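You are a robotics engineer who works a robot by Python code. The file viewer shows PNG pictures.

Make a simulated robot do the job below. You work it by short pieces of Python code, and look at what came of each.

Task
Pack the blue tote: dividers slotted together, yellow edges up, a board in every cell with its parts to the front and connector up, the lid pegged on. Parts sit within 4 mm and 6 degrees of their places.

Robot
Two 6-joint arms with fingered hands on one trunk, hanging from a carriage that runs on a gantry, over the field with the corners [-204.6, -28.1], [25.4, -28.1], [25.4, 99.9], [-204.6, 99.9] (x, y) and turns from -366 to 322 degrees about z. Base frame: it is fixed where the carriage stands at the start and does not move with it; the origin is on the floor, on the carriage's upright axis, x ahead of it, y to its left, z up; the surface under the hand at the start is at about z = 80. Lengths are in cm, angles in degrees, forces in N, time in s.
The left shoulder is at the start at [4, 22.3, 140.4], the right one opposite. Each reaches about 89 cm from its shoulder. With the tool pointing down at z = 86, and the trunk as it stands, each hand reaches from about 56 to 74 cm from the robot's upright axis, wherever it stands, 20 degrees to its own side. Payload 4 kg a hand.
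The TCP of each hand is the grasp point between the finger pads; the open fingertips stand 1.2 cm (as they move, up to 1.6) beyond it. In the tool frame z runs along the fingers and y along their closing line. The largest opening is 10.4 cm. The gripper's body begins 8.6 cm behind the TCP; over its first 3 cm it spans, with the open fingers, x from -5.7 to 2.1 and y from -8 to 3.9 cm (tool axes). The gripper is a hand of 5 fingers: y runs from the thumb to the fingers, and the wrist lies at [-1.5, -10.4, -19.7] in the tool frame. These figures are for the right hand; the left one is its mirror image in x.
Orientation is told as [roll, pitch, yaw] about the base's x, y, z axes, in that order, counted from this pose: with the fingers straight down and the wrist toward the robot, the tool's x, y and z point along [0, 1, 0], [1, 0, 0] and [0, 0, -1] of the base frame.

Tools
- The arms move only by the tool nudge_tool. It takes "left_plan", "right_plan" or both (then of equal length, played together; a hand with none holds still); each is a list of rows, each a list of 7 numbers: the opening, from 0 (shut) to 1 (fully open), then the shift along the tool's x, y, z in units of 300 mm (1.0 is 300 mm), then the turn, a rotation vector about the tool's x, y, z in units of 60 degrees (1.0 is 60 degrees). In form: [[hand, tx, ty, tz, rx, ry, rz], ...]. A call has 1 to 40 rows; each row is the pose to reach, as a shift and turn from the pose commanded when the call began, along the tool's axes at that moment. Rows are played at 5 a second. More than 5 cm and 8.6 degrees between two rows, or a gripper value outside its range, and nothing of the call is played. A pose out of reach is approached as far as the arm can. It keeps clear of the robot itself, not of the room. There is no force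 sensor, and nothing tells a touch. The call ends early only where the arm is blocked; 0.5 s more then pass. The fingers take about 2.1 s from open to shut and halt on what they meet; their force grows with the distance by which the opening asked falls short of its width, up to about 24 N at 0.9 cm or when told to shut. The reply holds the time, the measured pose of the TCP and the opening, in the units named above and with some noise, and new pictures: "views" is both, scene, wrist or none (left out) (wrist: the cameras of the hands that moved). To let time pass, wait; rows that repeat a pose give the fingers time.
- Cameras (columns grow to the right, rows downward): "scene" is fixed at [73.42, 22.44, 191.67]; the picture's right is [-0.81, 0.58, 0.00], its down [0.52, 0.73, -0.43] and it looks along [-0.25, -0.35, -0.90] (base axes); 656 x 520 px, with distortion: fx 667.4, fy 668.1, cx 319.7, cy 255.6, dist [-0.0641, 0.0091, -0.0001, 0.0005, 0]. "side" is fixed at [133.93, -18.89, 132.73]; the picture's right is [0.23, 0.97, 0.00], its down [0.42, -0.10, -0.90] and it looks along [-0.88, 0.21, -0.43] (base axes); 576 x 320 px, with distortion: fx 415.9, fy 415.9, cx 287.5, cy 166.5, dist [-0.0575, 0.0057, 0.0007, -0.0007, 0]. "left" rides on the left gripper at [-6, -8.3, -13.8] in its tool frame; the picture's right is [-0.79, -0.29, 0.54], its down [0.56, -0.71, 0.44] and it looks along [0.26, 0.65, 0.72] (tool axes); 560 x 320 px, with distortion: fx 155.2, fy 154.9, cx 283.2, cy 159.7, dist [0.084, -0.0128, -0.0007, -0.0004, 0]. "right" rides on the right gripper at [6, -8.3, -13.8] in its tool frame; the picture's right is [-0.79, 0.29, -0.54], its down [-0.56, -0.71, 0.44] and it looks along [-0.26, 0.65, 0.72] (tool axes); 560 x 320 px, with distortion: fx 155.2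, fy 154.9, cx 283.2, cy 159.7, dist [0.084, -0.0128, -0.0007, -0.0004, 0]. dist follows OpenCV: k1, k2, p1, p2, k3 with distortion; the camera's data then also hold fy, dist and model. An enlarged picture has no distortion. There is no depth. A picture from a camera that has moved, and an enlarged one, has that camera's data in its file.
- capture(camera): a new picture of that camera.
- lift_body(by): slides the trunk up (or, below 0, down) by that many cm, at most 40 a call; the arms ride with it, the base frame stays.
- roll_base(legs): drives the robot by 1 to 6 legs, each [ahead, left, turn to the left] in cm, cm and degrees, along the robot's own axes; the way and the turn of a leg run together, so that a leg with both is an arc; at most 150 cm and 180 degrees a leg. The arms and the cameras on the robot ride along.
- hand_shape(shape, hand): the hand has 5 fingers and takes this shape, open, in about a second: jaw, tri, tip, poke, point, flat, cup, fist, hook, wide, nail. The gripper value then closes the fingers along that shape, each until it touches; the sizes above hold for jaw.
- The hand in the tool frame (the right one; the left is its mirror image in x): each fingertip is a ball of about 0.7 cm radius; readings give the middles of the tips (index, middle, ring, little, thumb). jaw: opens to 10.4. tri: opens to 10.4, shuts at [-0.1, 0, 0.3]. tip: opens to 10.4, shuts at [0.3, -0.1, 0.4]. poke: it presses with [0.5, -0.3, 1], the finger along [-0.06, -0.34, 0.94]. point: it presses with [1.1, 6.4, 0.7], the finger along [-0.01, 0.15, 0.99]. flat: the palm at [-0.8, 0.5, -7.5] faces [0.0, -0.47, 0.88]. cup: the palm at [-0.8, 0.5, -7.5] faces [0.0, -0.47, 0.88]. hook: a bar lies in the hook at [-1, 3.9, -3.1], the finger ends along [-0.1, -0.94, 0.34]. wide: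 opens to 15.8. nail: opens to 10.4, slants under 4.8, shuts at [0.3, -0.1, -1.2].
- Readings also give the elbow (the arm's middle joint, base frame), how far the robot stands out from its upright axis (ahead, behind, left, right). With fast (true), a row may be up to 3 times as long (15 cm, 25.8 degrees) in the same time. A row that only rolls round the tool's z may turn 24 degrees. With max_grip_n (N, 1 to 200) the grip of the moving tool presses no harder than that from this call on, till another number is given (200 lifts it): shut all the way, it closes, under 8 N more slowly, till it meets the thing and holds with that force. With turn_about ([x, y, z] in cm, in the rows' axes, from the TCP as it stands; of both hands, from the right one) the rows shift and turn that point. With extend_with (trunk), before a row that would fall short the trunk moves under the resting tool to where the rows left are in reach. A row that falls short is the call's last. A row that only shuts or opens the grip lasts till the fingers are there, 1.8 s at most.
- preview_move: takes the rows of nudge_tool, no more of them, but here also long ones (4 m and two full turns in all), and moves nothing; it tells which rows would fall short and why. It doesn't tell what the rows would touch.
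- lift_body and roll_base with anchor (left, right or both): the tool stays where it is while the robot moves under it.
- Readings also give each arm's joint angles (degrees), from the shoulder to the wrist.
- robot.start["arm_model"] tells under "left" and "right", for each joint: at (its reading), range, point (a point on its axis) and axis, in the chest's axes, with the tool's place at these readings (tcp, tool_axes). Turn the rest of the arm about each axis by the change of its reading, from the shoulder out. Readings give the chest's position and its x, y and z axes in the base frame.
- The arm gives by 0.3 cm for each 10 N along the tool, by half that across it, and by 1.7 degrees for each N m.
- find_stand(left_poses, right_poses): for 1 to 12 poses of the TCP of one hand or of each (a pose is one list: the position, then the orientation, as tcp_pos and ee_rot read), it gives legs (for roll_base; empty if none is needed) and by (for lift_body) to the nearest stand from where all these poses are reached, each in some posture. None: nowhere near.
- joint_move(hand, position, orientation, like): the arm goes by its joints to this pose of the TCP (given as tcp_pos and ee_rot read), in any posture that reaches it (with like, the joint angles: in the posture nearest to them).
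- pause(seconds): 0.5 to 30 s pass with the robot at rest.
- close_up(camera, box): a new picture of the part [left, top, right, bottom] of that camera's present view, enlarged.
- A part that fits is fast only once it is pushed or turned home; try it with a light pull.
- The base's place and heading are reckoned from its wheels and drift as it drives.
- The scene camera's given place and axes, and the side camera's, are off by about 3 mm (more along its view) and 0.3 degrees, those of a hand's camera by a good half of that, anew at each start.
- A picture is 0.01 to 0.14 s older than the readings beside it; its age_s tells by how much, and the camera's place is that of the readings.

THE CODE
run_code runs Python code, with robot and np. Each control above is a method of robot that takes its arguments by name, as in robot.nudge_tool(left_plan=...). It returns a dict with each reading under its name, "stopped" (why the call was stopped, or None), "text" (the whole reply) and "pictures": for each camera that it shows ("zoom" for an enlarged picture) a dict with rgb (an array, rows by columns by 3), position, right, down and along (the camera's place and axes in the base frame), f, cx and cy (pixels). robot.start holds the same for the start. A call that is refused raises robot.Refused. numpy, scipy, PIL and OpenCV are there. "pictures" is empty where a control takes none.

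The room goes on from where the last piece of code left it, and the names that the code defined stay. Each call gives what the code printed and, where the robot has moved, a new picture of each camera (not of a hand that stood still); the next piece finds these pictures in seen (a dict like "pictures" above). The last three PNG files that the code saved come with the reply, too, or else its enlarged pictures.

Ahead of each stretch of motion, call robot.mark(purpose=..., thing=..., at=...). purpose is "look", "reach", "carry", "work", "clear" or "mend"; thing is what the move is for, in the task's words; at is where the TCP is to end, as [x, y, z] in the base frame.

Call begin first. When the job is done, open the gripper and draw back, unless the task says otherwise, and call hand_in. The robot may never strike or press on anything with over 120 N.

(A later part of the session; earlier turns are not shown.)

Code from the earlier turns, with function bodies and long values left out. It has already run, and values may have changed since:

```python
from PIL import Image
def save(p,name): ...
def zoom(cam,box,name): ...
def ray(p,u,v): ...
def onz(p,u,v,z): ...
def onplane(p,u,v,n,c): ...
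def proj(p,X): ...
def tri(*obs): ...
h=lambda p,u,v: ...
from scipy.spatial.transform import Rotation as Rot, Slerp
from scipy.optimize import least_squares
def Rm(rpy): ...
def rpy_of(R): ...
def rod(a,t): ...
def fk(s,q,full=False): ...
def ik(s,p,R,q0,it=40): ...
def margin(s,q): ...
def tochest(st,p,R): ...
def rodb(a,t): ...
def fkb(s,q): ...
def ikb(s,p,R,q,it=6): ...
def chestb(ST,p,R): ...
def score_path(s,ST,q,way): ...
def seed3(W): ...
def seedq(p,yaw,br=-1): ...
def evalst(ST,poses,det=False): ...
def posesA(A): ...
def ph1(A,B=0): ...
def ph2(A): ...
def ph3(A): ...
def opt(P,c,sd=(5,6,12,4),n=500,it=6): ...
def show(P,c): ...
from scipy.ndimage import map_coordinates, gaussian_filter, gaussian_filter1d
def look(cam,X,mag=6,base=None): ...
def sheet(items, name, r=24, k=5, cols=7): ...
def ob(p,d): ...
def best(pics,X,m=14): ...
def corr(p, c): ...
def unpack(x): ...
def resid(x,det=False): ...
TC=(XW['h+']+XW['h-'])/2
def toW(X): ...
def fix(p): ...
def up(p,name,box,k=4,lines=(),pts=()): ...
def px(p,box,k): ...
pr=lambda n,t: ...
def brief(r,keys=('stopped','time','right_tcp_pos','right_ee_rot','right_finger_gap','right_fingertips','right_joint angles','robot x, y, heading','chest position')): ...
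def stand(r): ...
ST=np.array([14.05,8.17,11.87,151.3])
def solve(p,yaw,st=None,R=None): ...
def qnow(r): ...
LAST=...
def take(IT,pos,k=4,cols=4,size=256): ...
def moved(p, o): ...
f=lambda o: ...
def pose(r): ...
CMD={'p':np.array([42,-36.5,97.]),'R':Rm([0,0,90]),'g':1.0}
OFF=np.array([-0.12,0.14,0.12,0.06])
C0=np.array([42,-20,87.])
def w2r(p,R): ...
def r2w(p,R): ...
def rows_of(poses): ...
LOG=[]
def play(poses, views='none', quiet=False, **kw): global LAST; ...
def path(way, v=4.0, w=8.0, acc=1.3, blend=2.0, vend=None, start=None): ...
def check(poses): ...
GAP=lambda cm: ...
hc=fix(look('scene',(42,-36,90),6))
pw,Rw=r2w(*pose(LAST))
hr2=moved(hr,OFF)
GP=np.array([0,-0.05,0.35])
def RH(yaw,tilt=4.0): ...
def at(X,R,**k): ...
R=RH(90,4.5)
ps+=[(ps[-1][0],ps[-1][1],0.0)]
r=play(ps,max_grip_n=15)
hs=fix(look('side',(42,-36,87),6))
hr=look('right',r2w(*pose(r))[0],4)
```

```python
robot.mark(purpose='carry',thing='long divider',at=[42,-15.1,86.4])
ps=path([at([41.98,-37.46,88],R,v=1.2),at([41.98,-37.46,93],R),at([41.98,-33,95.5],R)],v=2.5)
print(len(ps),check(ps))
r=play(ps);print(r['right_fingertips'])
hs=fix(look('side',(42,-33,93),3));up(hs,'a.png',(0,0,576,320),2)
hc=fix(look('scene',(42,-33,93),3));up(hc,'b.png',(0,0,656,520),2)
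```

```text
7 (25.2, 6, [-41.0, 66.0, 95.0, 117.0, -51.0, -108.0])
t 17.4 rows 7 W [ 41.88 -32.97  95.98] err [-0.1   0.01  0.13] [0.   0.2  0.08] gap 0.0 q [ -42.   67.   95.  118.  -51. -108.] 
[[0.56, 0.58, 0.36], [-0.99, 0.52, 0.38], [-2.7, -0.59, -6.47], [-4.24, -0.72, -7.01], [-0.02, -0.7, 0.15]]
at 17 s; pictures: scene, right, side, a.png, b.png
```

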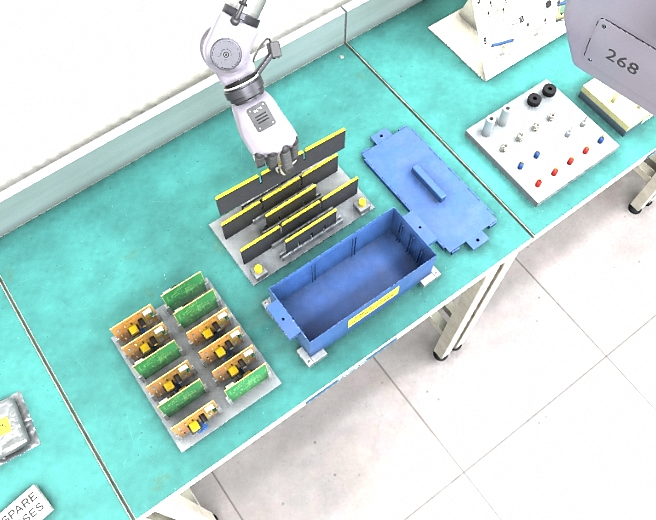

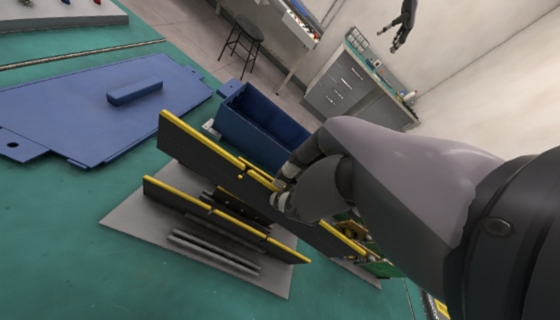

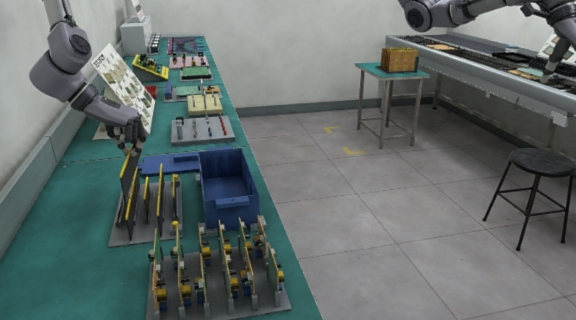

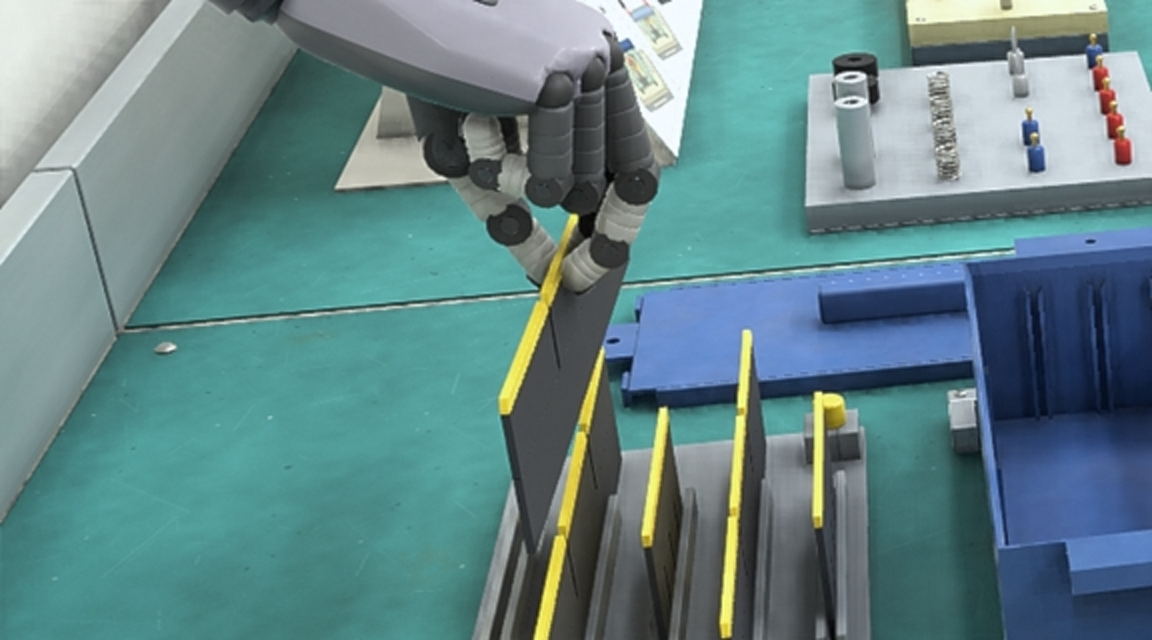

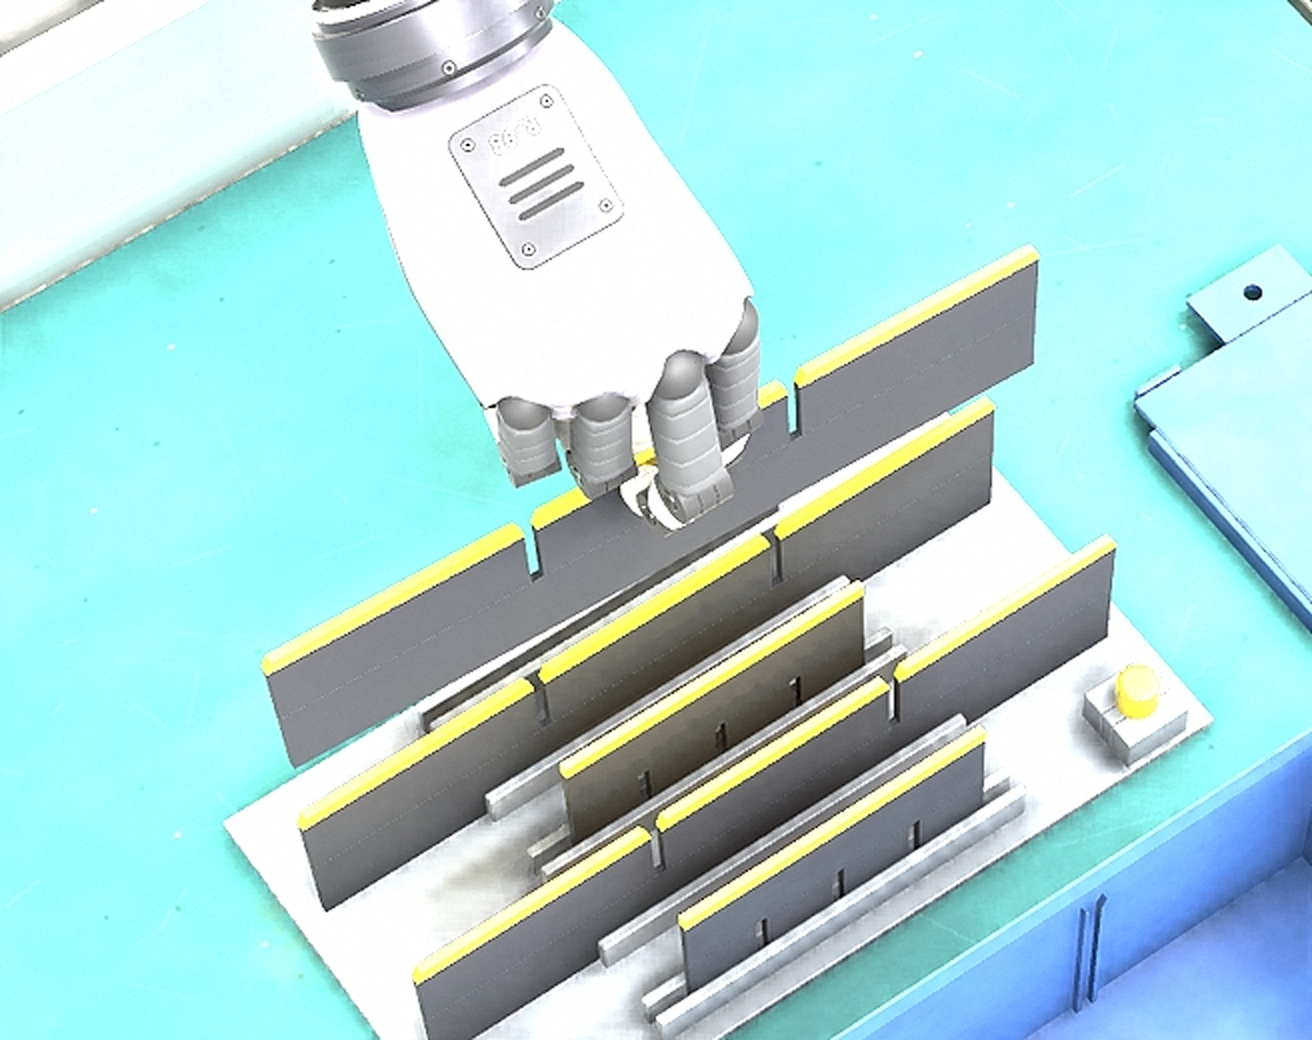

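```python
def box_edges(hl,ht,H):
    # origin: middle of the top edge; x along, y across, z up
    E=[]
    for sy in(-1,1):
        E.append(((-hl,sy*ht,0),(hl,sy*ht,0),(0,sy,0),(0,0,1),'top'));E.append(((-hl,sy*ht,-H),(hl,sy*ht,-H),(0,sy,0),(0,0,-1),'bot'))
        for sx in(-1,1): E.append(((sx*hl,sy*ht,0),(sx*hl,sy*ht,-H),(0,sy,0),(sx,0,0),'end'))
    for sx in(-1,1):
        E.append(((sx*hl,-ht,0),(sx*hl,ht,0),(sx,0,0),(0,0,1),'tip'));E.append(((sx*hl,-ht,-H),(sx*hl,ht,-H),(sx,0,0),(0,0,-1),'tip'))
    return [tuple(np.array(a,float) for a in e[:4])+(e[4],) for e in E]
def T_of(x): return x[:3],Rot.from_rotvec(np.radians(x[3:6])).as_matrix()
def samples(dims,x,p,skip,step=.35):
    t,R=T_of(x);out=[]
    for A_,B_,n1,n2,kind in box_edges(*dims):
        if kind=='tip': continue
        L_=np.linalg.norm(B_-A_)
        for s_ in np.arange(.55,L_-.4,step):
            X=A_+(B_-A_)*s_/L_;v=p['position']-(R@X+t)
            if (v@(R@n1))*(v@(R@n2))>0 or skip(X,kind,p,R@X+t): continue
            out.append((X,(B_-A_)/L_,n1+n2))
    return out
def gim(p):
    if 'g' not in p: p['g']=gaussian_filter(np.asarray(p['rgb'],float),(0.7,0.7,0))
    return p['g']
def measure(p,S_,x,win):
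    t,R=T_of(x);im=gim(p);H,W=im.shape[:2];out=[]
    if not S_: return out
    X=np.array([s_[0] for s_ in S_]);Dv=np.array([s_[1] for s_ in S_]);a=proj(p,X@R.T+t);b=proj(p,(X+.1*Dv)@R.T+t)
    tg=b-a;tg/=np.linalg.norm(tg,axis=1,keepdims=True);nr=np.c_[-tg[:,1],tg[:,0]];ss=np.arange(-win-1,win+1.01,.25)
    for i in range(len(X)):
        if not(win+4<a[i,0]<W-win-4 and win+4<a[i,1]<H-win-4): continue
        pts=a[i]+ss[:,None,None]*nr[i]+np.array([-2,0,2])[None,:,None]*tg[i]
        pf=np.stack([map_coordinates(im[...,c],[pts[...,1],pts[...,0]],order=1).mean(1) for c in range(3)],1)
        gm=np.linalg.norm(pf[4:]-pf[:-4],axis=1);s2=ss[2:-2];gm=gaussian_filter1d(gm,1.5)
        pk=[j for j in range(1,len(gm)-1) if gm[j]>=gm[j-1] and gm[j]>gm[j+1] and gm[j]>5]
        if not pk: continue
        j=max(pk,key=lambda j:np.sqrt(gm[j])*np.exp(-.5*(s2[j]/win)**2*1.5))
        d=.5*(gm[j-1]-gm[j+1])/(gm[j-1]-2*gm[j]+gm[j+1]);out.append((X[i],a[i]+nr[i]*(s2[j]+d*.25),nr[i]))
    return out
def fitbox(dims,x,pics,skip,wins=(6,4,3,2,1.5,1.5),prior=None):
    x=np.array(x,float);xp=x.copy()
    for win in wins:
        Ms=[(p,measure(p,samples(dims,x,p,skip),x,win)) for p in pics];Ms=[(p,[np.array(z) for z in zip(*m)]) for p,m in Ms if m]
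        def f(y):
            t,R=T_of(y);return np.concatenate([((proj(p,m[0]@R.T+t)-m[1])*m[2]).sum(1) for p,m in Ms]+[(y-xp)/(np.array([.5,.5,.5,4,4,4]) if prior is None else prior)])
        s_=least_squares(f,x,loss='cauchy',f_scale=max(win/4,.5));x=s_.x
    e=s_.fun[:-6];return x,dict(n=len(e),inl=round(float((np.abs(e)<.8).mean()),2),med=round(float(np.median(np.abs(e))),2))
def over(p,dims,x,k=1):
    t,R=T_of(x);H,W=p['rgb'].shape[:2]
    return up(p,None,(0,0,W,H),k,lines=[(R@e[0]+t,R@e[1]+t) for e in box_edges(*dims) if (p['position']-t)@(R@e[2])>0 or (p['position']-t)@(R@e[3])>0])
def tile(ims,name,cols=2):
    H=max(i.shape[0] for i in ims);W=max(i.shape[1] for i in ims);rows_=[]
    for j in range(0,len(ims),cols):
        row=ims[j:j+cols];hh=max(i.shape[0] for i in row);o=np.zeros((hh,W*cols,3),np.uint8)
        for c_,i in enumerate(row): o[:i.shape[0],c_*W:c_*W+i.shape[1]]=i
        rows_.append(o)
    Image.fromarray(np.vstack(rows_)).save(name)
LD=(13.0,.15,6.0);SDV=(5.57,.15,6.0)
def skipL(X,kind,p,Xw): return kind=='top' and (abs(X[0])<(8 if p['cam']=='scene' else 5.2) and X[0]>-5.2)
man=[(hc,(12.8,0,0),(268/2,658/2)),(hc,(-12.8,0,0),(1032/2,250/2)),(hc,(13,.15,-6),(298/2,768/2)),(hc,(-13,.15,-6),(1034/2,363/2)),(hs,(12.8,0,0),(507/2,400/2)),(hs,(13,0,-6),(531/2,550/2))]
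def fitpts(man,x0):
    f=lambda y:np.concatenate([proj(p,T_of(y)[1]@np.array(X,float)+y[:3])[0]-uv for p,X,uv in man]);s_=least_squares(f,np.array(x0,float));return s_.x,s_.fun
x,e=fitpts(man,[42,-33,96,0,0,0]);print(x,e)
def picsL(x):
    t,R=T_of(x);return [fix(look(c,R@np.array([dx,0,-3])+t,6)) for c in('scene','side') for dx in (8.5,-8.5)]
pics=picsL(x);x,info=fitbox(LD,x,pics,skipL);print(x,info);XH=x
tile([over(p,LD,x) for p in pics],'a.png')
```

```text
[ 41.86 -33.14  96.3   -0.92   0.26  -2.91] [ 1.05  0.76  0.69 -1.18 -1.45  0.43  0.26  0.42 -0.86 -1.61  0.11  1.77]
[ 41.88 -33.23  96.28  -0.38   0.09  -2.83] {'n': 322, 'inl': 0.96, 'med': 0.13}
at 17 s; pictures: a.png
```

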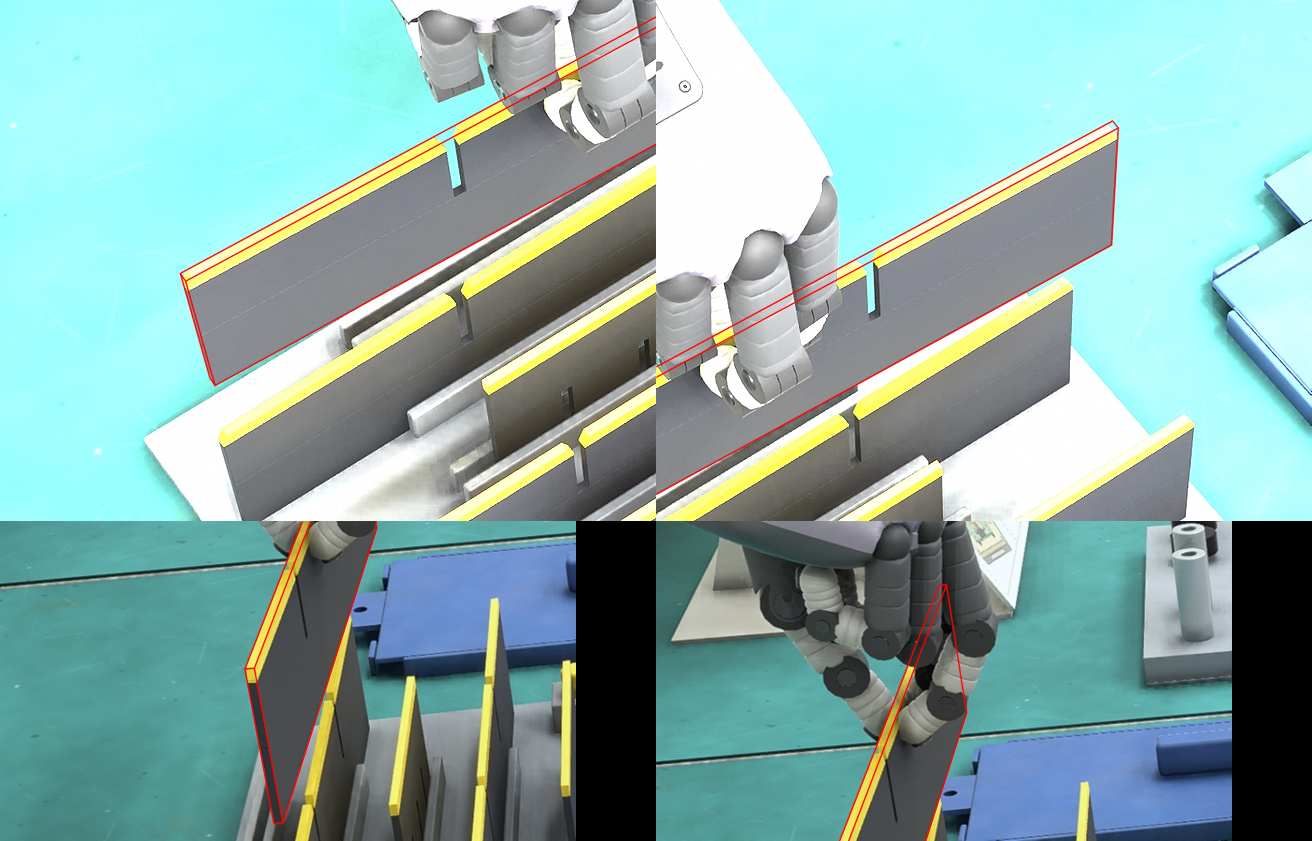

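```python
HOLD={}
def sethold(x):
    pw,Rw=r2w(CMD['p'],CMD['R']);t,R=T_of(np.array(x,float));HOLD.update(t=Rw.T@(t-pw),R=Rw.T@R)
def objpose():
    pw,Rw=r2w(CMD['p'],CMD['R']);return np.r_[pw+Rw@HOLD['t'],Rot.from_matrix(Rw@HOLD['R']).as_rotvec(degrees=True)]
def obj(x,**k):
    x=np.r_[np.array(x,float),np.zeros(6-len(x))];t,R=T_of(x);Rw=R@HOLD['R'].T;return dict(p=t-Rw@HOLD['t'],R=Rw,**k)
sethold(XH)
TX,TY,RIM=TC;FLOOR=80.46
ps=path([obj([TX,TY-2.9-2,96.3]),obj([TX,TY-2.9,95.1])],v=3.5)
print(len(ps),check(ps));r=play(ps)
x=objpose();pics=picsL(x);x,info=fitbox(LD,x,pics,skipL);print(x,x-objpose(),info);XH=x
tile([over(p,LD,x) for p in pics],'a.png')
```

```text
8 (25.2, 0, [-41.0, 66.0, 97.0, 115.0, -51.0, -105.0])
t 19.6 rows 8 W [ 42.12 -14.79  94.67] err [ 0.05  0.03 -0.01] [0.01 0.1  0.13] gap 0.0 q [-30.  34. 114.  71. -68. -79.] 
[ 42.1  -14.99  95.13  -0.04   0.14  -0.6 ] [ 0.12  0.09  0.03 -0.04  0.14 -0.6 ] {'n': 297, 'inl': 0.93, 'med': 0.11}
at 20 s; pictures: scene, right, side, a.png
```

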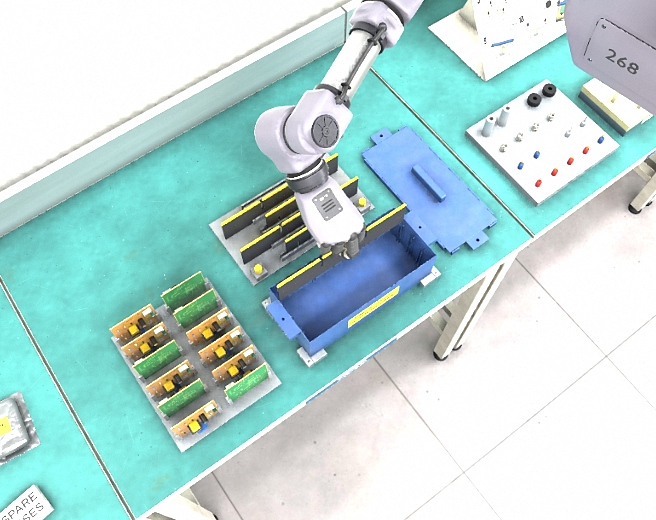

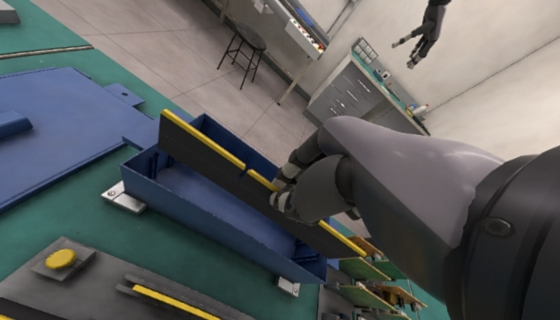

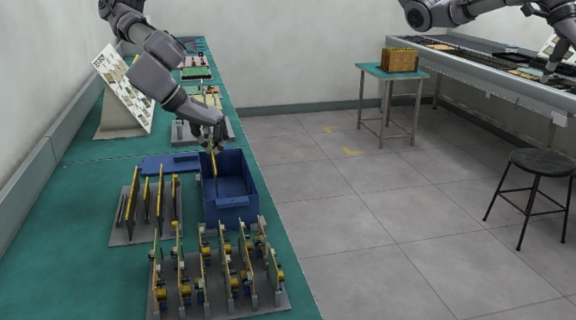

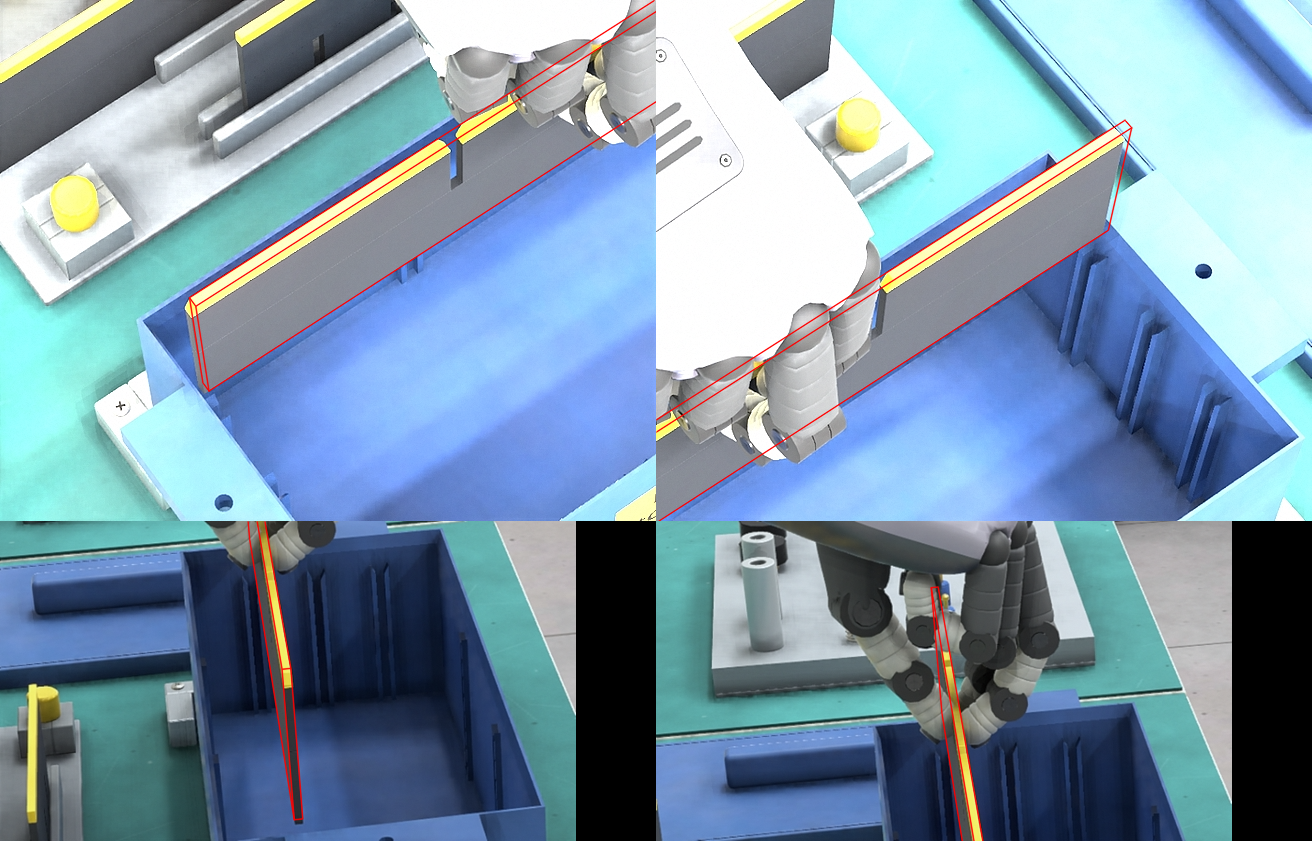

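```python
def score(dims,x,pics,skip):
    t,R=T_of(x);tot=[];
    for p in pics:
        m=measure(p,samples(dims,x,p,skip),x,1.5);n=0
        for X,uv,nr in m:
            e=(proj(p,R@X+t)[0]-uv)@nr;n+=np.exp(-.5*(e/.5)**2)*(2 if abs(abs(X[0])-dims[0])<1e-6 else 1)
        tot.append(n)
    return sum(tot)
def multifit(dims,x0,pics,skip,starts,**k):
    res=[]
    for d in starts:
        x,info=fitbox(dims,np.array(x0)+d,pics,skip,**k);res.append((score(dims,x,pics,skip),x,info))
    res.sort(key=lambda a:-a[0]);return res
res=multifit(LD,XH,pics,skipL,[np.array([.1*p_,0,dz,0,p_,-.4*p_]) for p_ in(-1.5,0,1,2,3) for dz in(0,-.15)])
for a in res: print(round(a[0]),a[1],a[2])
XH=res[0][1];tile([over(p,LD,XH) for p in pics],'a.png');print(LAST['right_fingertips'])
```

```text
306 [ 42.27 -15.    95.13  -0.03   0.11  -0.58] {'n': 312, 'inl': 0.92, 'med': 0.14}
306 [ 42.27 -15.    95.13  -0.03   0.11  -0.58] {'n': 312, 'inl': 0.92, 'med': 0.14}
306 [ 42.27 -15.    95.13  -0.03   0.11  -0.59] {'n': 312, 'inl': 0.92, 'med': 0.14}
306 [ 42.27 -15.    95.13  -0.03   0.11  -0.59] {'n': 312, 'inl': 0.92, 'med': 0.13}
306 [ 42.27 -15.    95.13  -0.03   0.11  -0.59] {'n': 312, 'inl': 0.92, 'med': 0.13}
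296 [ 42.1  -14.99  95.13  -0.04   0.14  -0.6 ] {'n': 297, 'inl': 0.93, 'med': 0.11}
296 [ 42.1  -14.99  95.13  -0.05   0.14  -0.6 ] {'n': 298, 'inl': 0.93, 'med': 0.11}
296 [ 42.1  -14.99  95.13  -0.05   0.14  -0.6 ] {'n': 298, 'inl': 0.93, 'med': 0.11}
176 [ 42.25 -15.06  94.97  -0.01   3.02  -1.69] {'n': 210, 'inl': 0.84, 'med': 0.22}
175 [ 42.32 -15.06  94.96  -0.01   3.    -1.68] {'n': 210, 'inl': 0.83, 'med': 0.22}
[[0.56, 0.58, 0.36], [-0.99, 0.52, 0.38], [-2.7, -0.59, -6.47], [-4.24, -0.72, -7.01], [-0.02, -0.7, 0.15]]
at 20 s; pictures: a.png
```

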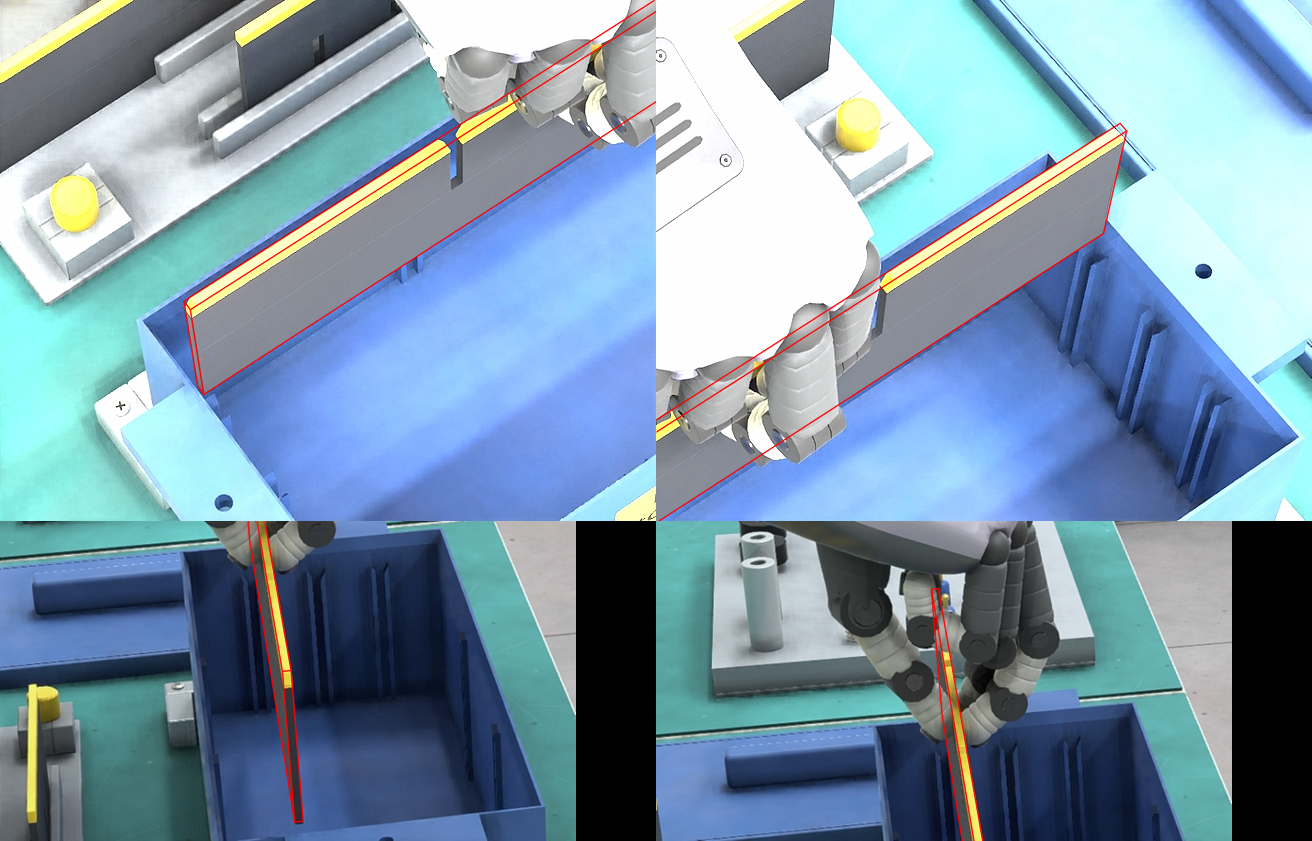

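```python
p=pics[3];xo=XH[0]
for nm,uv,dx,rp in [('thumb ip',(910-656,683-521),.85,22),('thumb mcp',(866-656,610-521),1.0,27),('mid dip',(1009-656,705-521),1.9,19),('mid pip',(1039-656,637-521),1.9,21),('ring pip',(998-656,652-521),3.6,18)]:
    X=onplane(p,*uv,[1,0,0],xo+dx);print(nm,X-XH[:3],round(rp*np.linalg.norm(X-p['position'])/p['f'],2))
sethold(XH)
ps=path([obj([TX,TY-2.9,94.8],v=.5),obj([TX,TY-2.9,91.5],v=.9)],v=1.0,blend=.15)
print(len(ps),check(ps));r=play(ps)
pics=picsL(objpose())
def skipT(X,kind,p,Xw):
    if skipL(X,kind,p,Xw): return True
    if Xw[2]<RIM:
        o=p['position'];Y=Xw+(o-Xw)*(RIM-Xw[2])/(o[2]-Xw[2])
        return Y[0]>TX+13.1 or Y[1]>TY+5.6 or (kind=='end' and Xw[2]<87.7)
    return False
res=multifit(LD,objpose(),pics,skipT,[np.array([d,0,0,0,0,0]) for d in(-.2,0,.2)])
for a in res: print(round(a[0]),a[1],a[1]-objpose(),a[2])
XH=res[0][1];tile([over(p,LD,XH) for p in pics],'a.png');print(LAST['right_fingertips'])
```

```text
thumb ip [ 0.85 -1.64  1.28] 0.87
thumb mcp [ 1.   -3.03  4.47] 1.05
mid dip [1.9  2.   0.43] 0.75
mid pip [1.9  3.33 3.13] 0.82
ring pip [3.6  1.63 3.33] 0.69
5 (30.4, 0, [-30.0, 33.0, 114.0, 71.0, -68.0, -81.0])
t 20.9 rows 5 W [ 41.74 -15.    91.16] err [-0.04 -0.08  0.11] [0.19 0.22 0.04] gap 0.0 q [-28.  29. 107.  69. -70. -86.] 
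282 [ 41.84 -15.23  91.47   1.32  -0.07   0.02] [-0.15 -0.15 -0.03  1.32 -0.07  0.02] {'n': 279, 'inl': 0.95, 'med': 0.08}
282 [ 41.84 -15.23  91.47   1.32  -0.07   0.02] [-0.15 -0.15 -0.03  1.32 -0.07  0.02] {'n': 279, 'inl': 0.95, 'med': 0.08}
282 [ 41.84 -15.23  91.47   1.32  -0.07   0.02] [-0.15 -0.15 -0.03  1.32 -0.07  0.02] {'n': 279, 'inl': 0.95, 'med': 0.08}
[[0.56, 0.58, 0.36], [-0.99, 0.52, 0.38], [-2.7, -0.59, -6.47], [-4.24, -0.72, -7.01], [-0.02, -0.7, 0.15]]
at 21 s; pictures: scene, right, side, a.png
```

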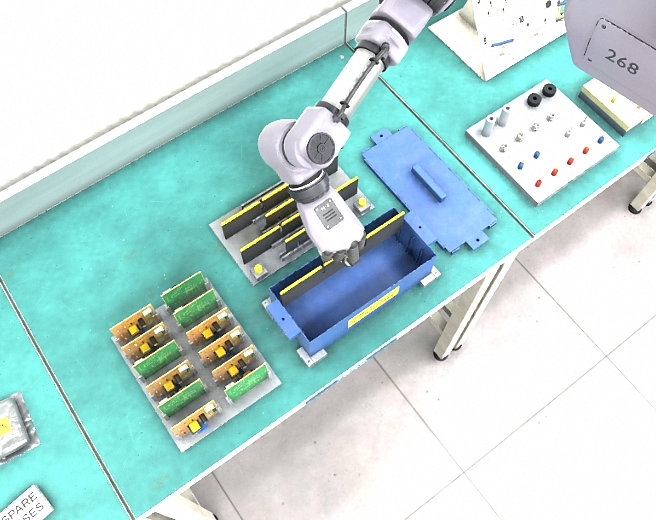

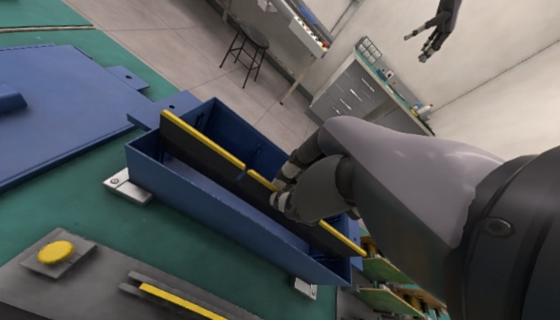

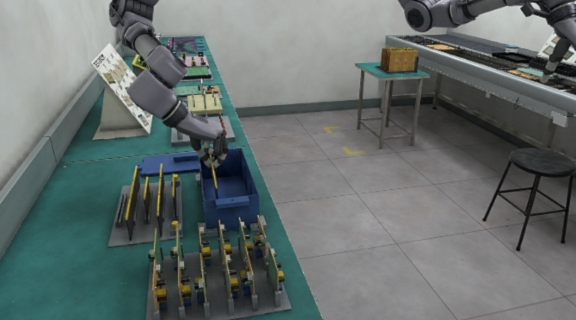

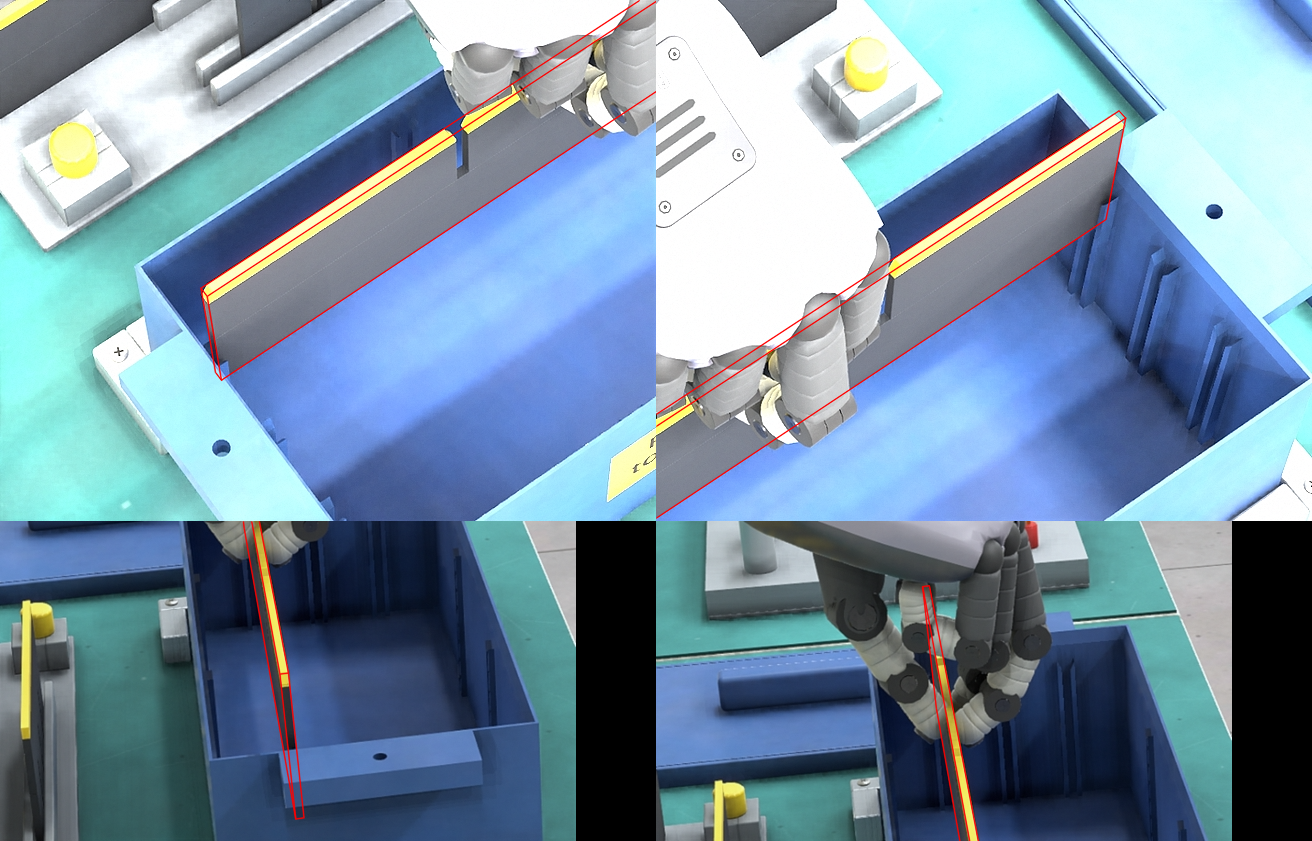

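```python
print(HOLD['t'],Rot.from_matrix(HOLD['R']@Rm([0,0,90])).as_rotvec(degrees=True))
def gpw():
    pw,Rw=r2w(CMD['p'],CMD['R']);return pw+Rw@GP,Rw
G0,Rw=gpw();dz=91.47-(FLOOR+6+.25)
R2=rod([1,0,0],np.radians(-3))@Rw
ps=path([at(G0+[.08,.1,-1.2],Rw),at(G0+[.08,.12,-dz+1.5],Rw),at(G0+[.08,.12,-dz],R2,v=.8)],v=1.2,blend=.4)
print(len(ps),check(ps));r=play(ps)
robot.mark(purpose='clear',thing='long divider',at=[42,-15,91.5])
G0,Rw=gpw()
ps=[(CMD['p'],CMD['R'],GAP(.95))]
ps+=path([at(G0+[0,.25,2],Rw,v=1.5),at(G0+[0,0,5.5],Rw)],v=3,start=dict(CMD,g=GAP(.95)),vend=1.5)
r=play(ps)
x=np.array([TX,TY-2.9,FLOOR+6,0,0,0]);pics=picsL(x);res=multifit(LD,x,pics,skipT,[np.array([d,0,0,0,0,0]) for d in(-.15,.15)]);print(res[0]);
tile([over(p,LD,res[0][1]) for p in pics],'a.png')
```

```text
[-0.19 -0.14 -0.46] [4.91 0.07 3.42]
5 (39.4, 0, [-26.0, 27.0, 105.0, 68.0, -70.0, -88.0])
t 22.3 rows 5 W [ 41.97 -14.79  86.4 ] err [ 0.11 -0.01  0.11] [0.19 0.05 0.14] gap 0.0 q [-23.  22.  98.  62. -71. -92.] 
t 24.6 rows 5 W [ 41.92 -14.78  91.75] err [ 0.06 -0.   -0.04] [ 0.1  -0.16  0.03] gap 0.84 q [-28.  27. 110.  64. -71. -82.] 
(np.float64(207.1485435456206), array([ 41.83, -15.03,  86.46,  -0.11,   0.03,   0.  ]), {'n': 218, 'inl': 1.0, 'med': 0.11})
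at 25 s; pictures: scene, right, side, a.png
```

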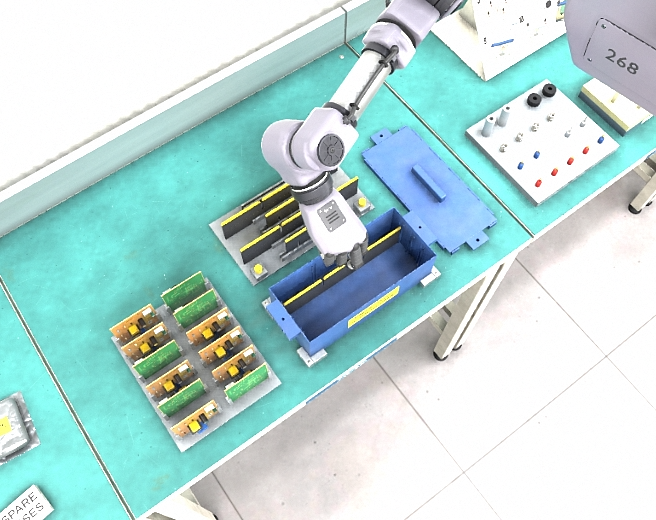

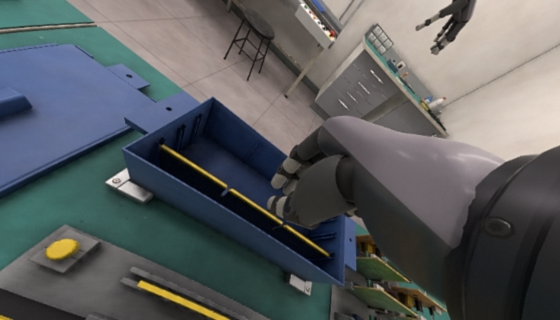

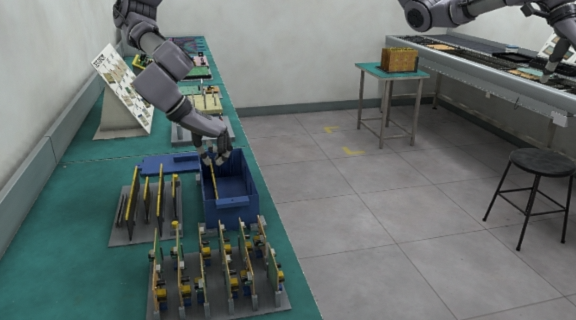

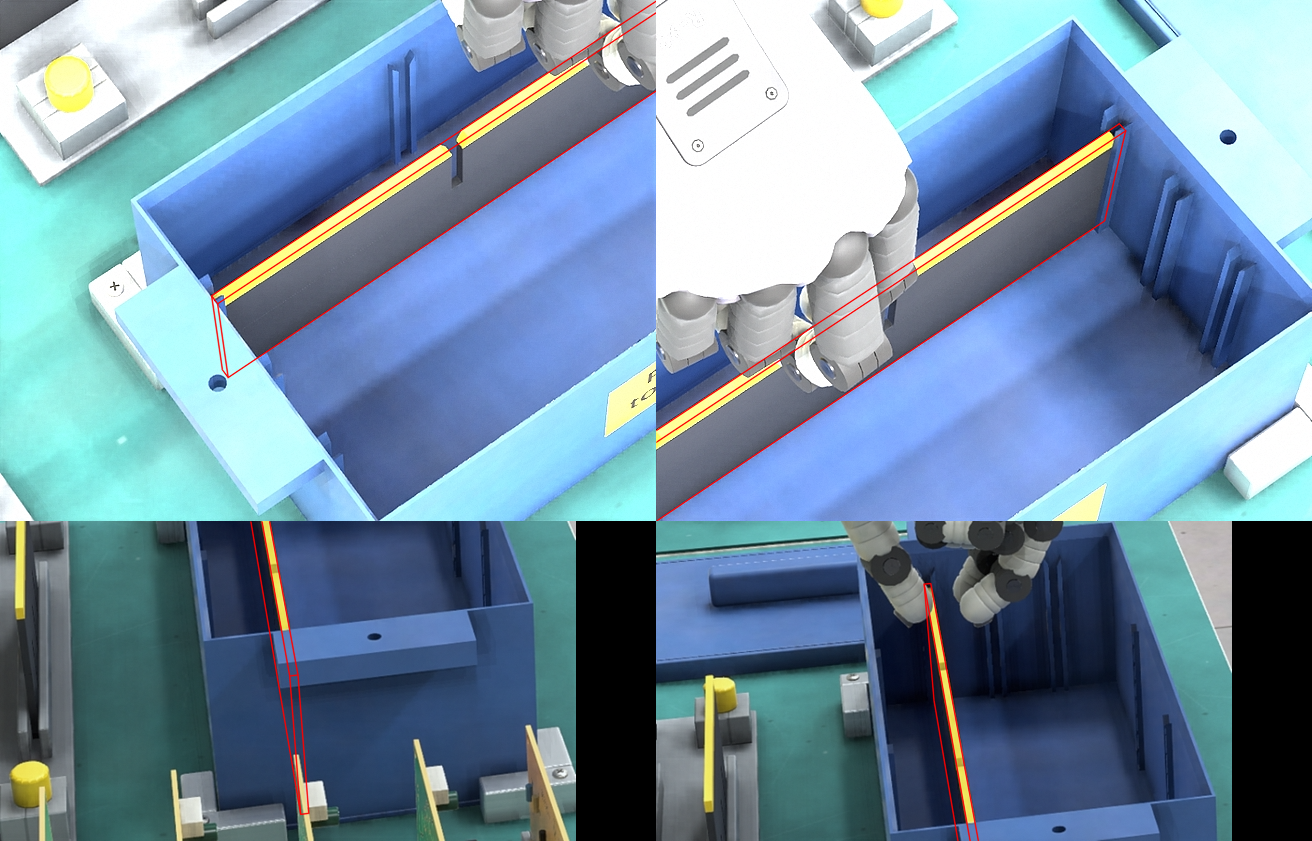

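```python
def slotx(pics,y,z=85.2):
    # dark or bright slot in the front face, found along a level line
    out=[]
    for sx,p in zip((4.45,-4.45),pics[:2]):
        xs_=np.arange(-.7,.7,.01);uv=proj(p,np.c_[TX+sx+xs_,np.full(len(xs_),y),np.full(len(xs_),z)])
        pf=map_coordinates(gim(p).sum(2),[uv[:,1],uv[:,0]],order=1);gr=np.abs(np.gradient(pf));pk=[j for j in range(1,len(gr)-1) if gr[j]>gr[j-1] and gr[j]>=gr[j+1] and gr[j]>gr.max()*.25]
        out.append([round(float(xs_[j]),2) for j in pk])
    return out
print(slotx(pics,-15.03+.15))
robot.mark(purpose='reach',thing='long divider',at=[42,-34.3,86.4])
RP=RH(93.2,4.8);y=-34.30+.1
G0,Rw=gpw()
ps=path([at([TX,-20,91.8],RP),at([TX,y,90.5],RP),at([TX,y,87.6],RP,v=1.6),at([TX,y,86.05],RP,v=.9)],v=4,blend=1.2)
print(len(ps),check(ps));r=play(ps)
hs=fix(look('side',(42,-33,87),6));up(hs,'a.png',(0,0,576,320),2)
hr=look('right',r2w(*pose(r))[0],4);up(hr,'c.png',(0,0,560,318),2)
```

```text
[[-0.17, 0.05, 0.22], [-0.16, -0.12, -0.03, 0.02, 0.08, 0.13, 0.18, 0.31, 0.46, 0.5]]
11 (34.8, 0, [-28.0, 30.0, 109.0, 67.0, -70.0, -83.0])
t 27.3 rows 11 W [ 41.98 -34.06  86.33] err [ 0.01  0.12 -0.07] [-0.19 -0.21  0.14] gap 0.84 q [ -20.   44.   70.   96.  -70. -118.]
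at 27 s; pictures: scene, right, side, a.png, c.png
```

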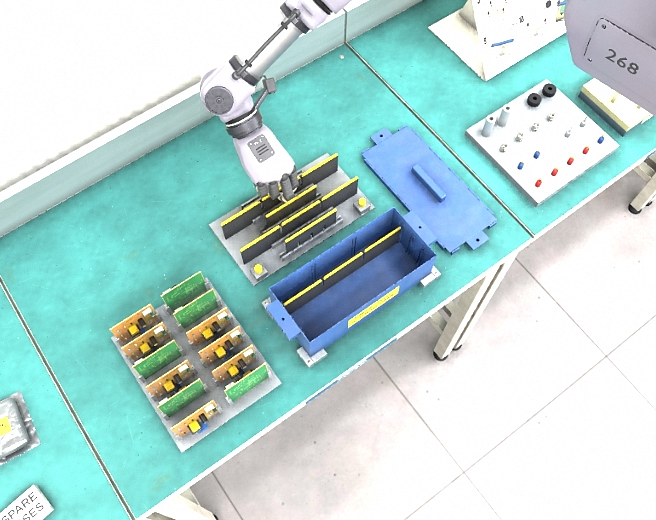

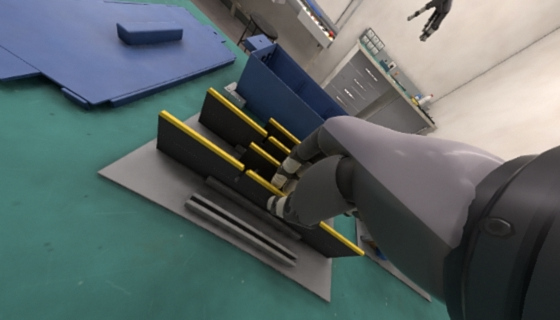

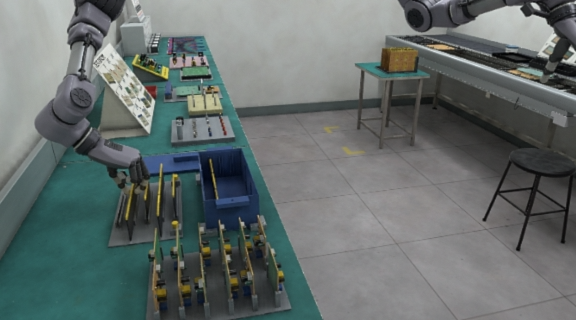

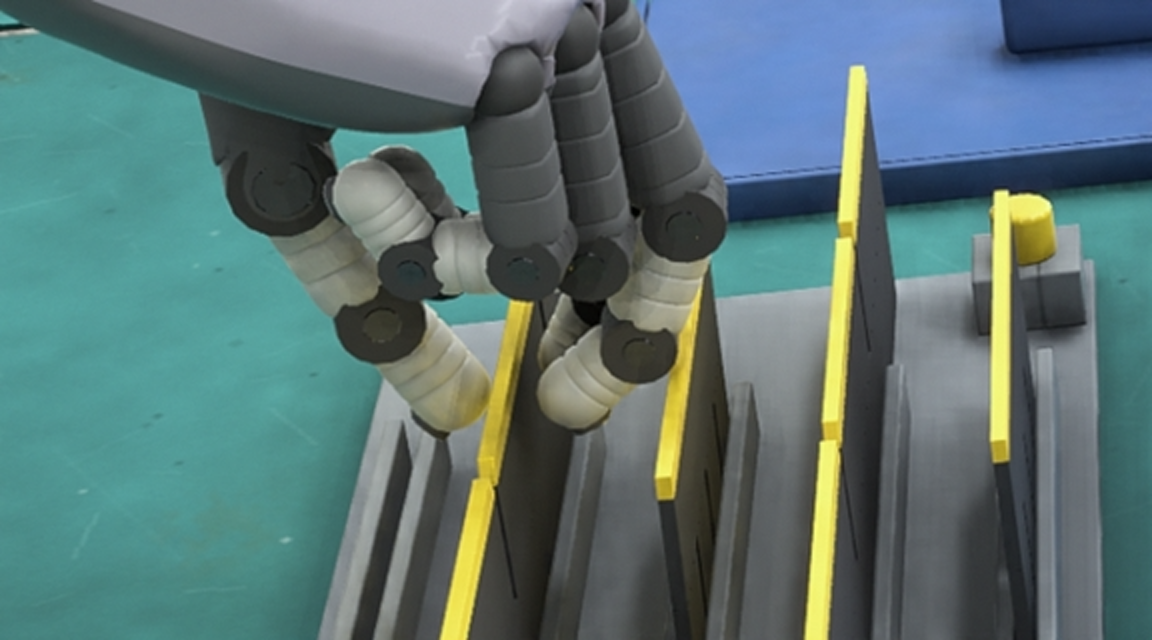

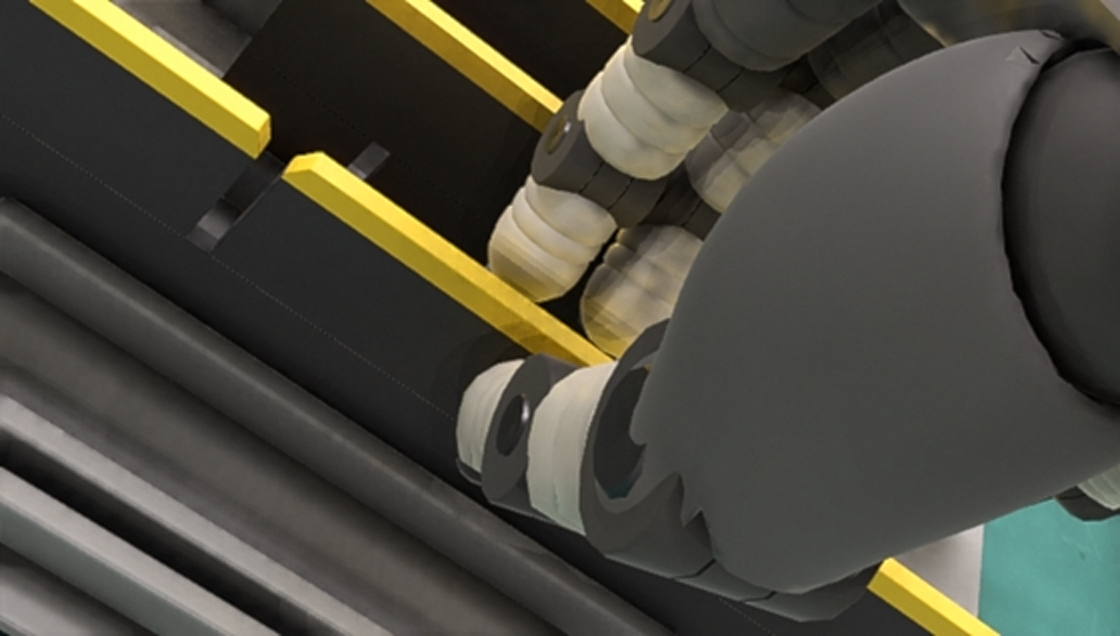

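```python
def shut(**k): return play([(CMD['p'],CMD['R'],0.0)],**k)
r=shut();print(r['right_fingertips'])
robot.mark(purpose='carry',thing='long divider',at=[42,-12.2,86.5])
sethold([TX,-34.3,86.55+.15,0,0,0])
ps=path([obj([TX,-34.3,88.5],v=1.2),obj([TX,-34.3,93.5]),obj([TX,-28,96.5]),obj([TX,TY-2.5,96.3]),obj([TX,TY,95.1])],v=4,blend=1.5)
print(len(ps),check(ps));r=play(ps);print(r['right_fingertips'])
def measL(skip=None,ds=(-.3,0,.3)):
    global pics,XH
    skip=skip or skipT
    pics=picsL(objpose())
    res=multifit(LD,objpose(),pics,skip,[np.array([d,0,0,0,0,yw]) for d in ds for yw in(-.8,.8)])
    for a in res[:3]: print(round(a[0]),a[1],a[1]-objpose(),a[2])
    XH=res[0][1];tile([over(p,LD,XH) for p in pics],'a.png')
measL()
```

```text
t 28.2 rows 1 W [ 41.99 -34.06  86.34] err [ 0.02  0.12 -0.06] [-0.2  -0.01  0.06] gap 0.0 q [ -20.   44.   70.   96.  -70. -118.] 
[[0.58, 0.76, 0.34], [-1.05, 0.67, 0.44], [-2.63, -0.67, -5.63], [-4.19, -0.9, -6.36], [0.03, -0.54, 0.33]]
11 (27.4, 8, [-31.0, 36.0, 117.0, 72.0, -67.0, -78.0])
t 30.9 rows 11 W [ 42.26 -12.1   94.87] err [ 0.28 -0.03  0.07] [-0.19 -0.11  0.05] gap 0.0 q [-28.  27. 116.  64. -73. -78.] 
[[0.58, 0.76, 0.34], [-1.05, 0.67, 0.44], [-2.65, -0.39, -6.48], [-4.29, -0.82, -7.0], [0.03, -0.45, 0.26]]
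298 [ 42.21 -12.04  95.11  -0.91   0.1   -0.99] [ 0.23  0.15  0.01 -0.91  0.1  -0.99] {'n': 309, 'inl': 0.93, 'med': 0.15}
298 [ 42.21 -12.04  95.11  -0.91   0.1   -0.99] [ 0.23  0.15  0.01 -0.91  0.1  -0.99] {'n': 309, 'inl': 0.93, 'med': 0.15}
250 [ 41.91 -12.03  95.12  -0.92   0.13  -1.  ] [-0.07  0.16  0.02 -0.92  0.13 -1.  ] {'n': 278, 'inl': 0.92, 'med': 0.12}
at 31 s; pictures: scene, right, side, a.png
```

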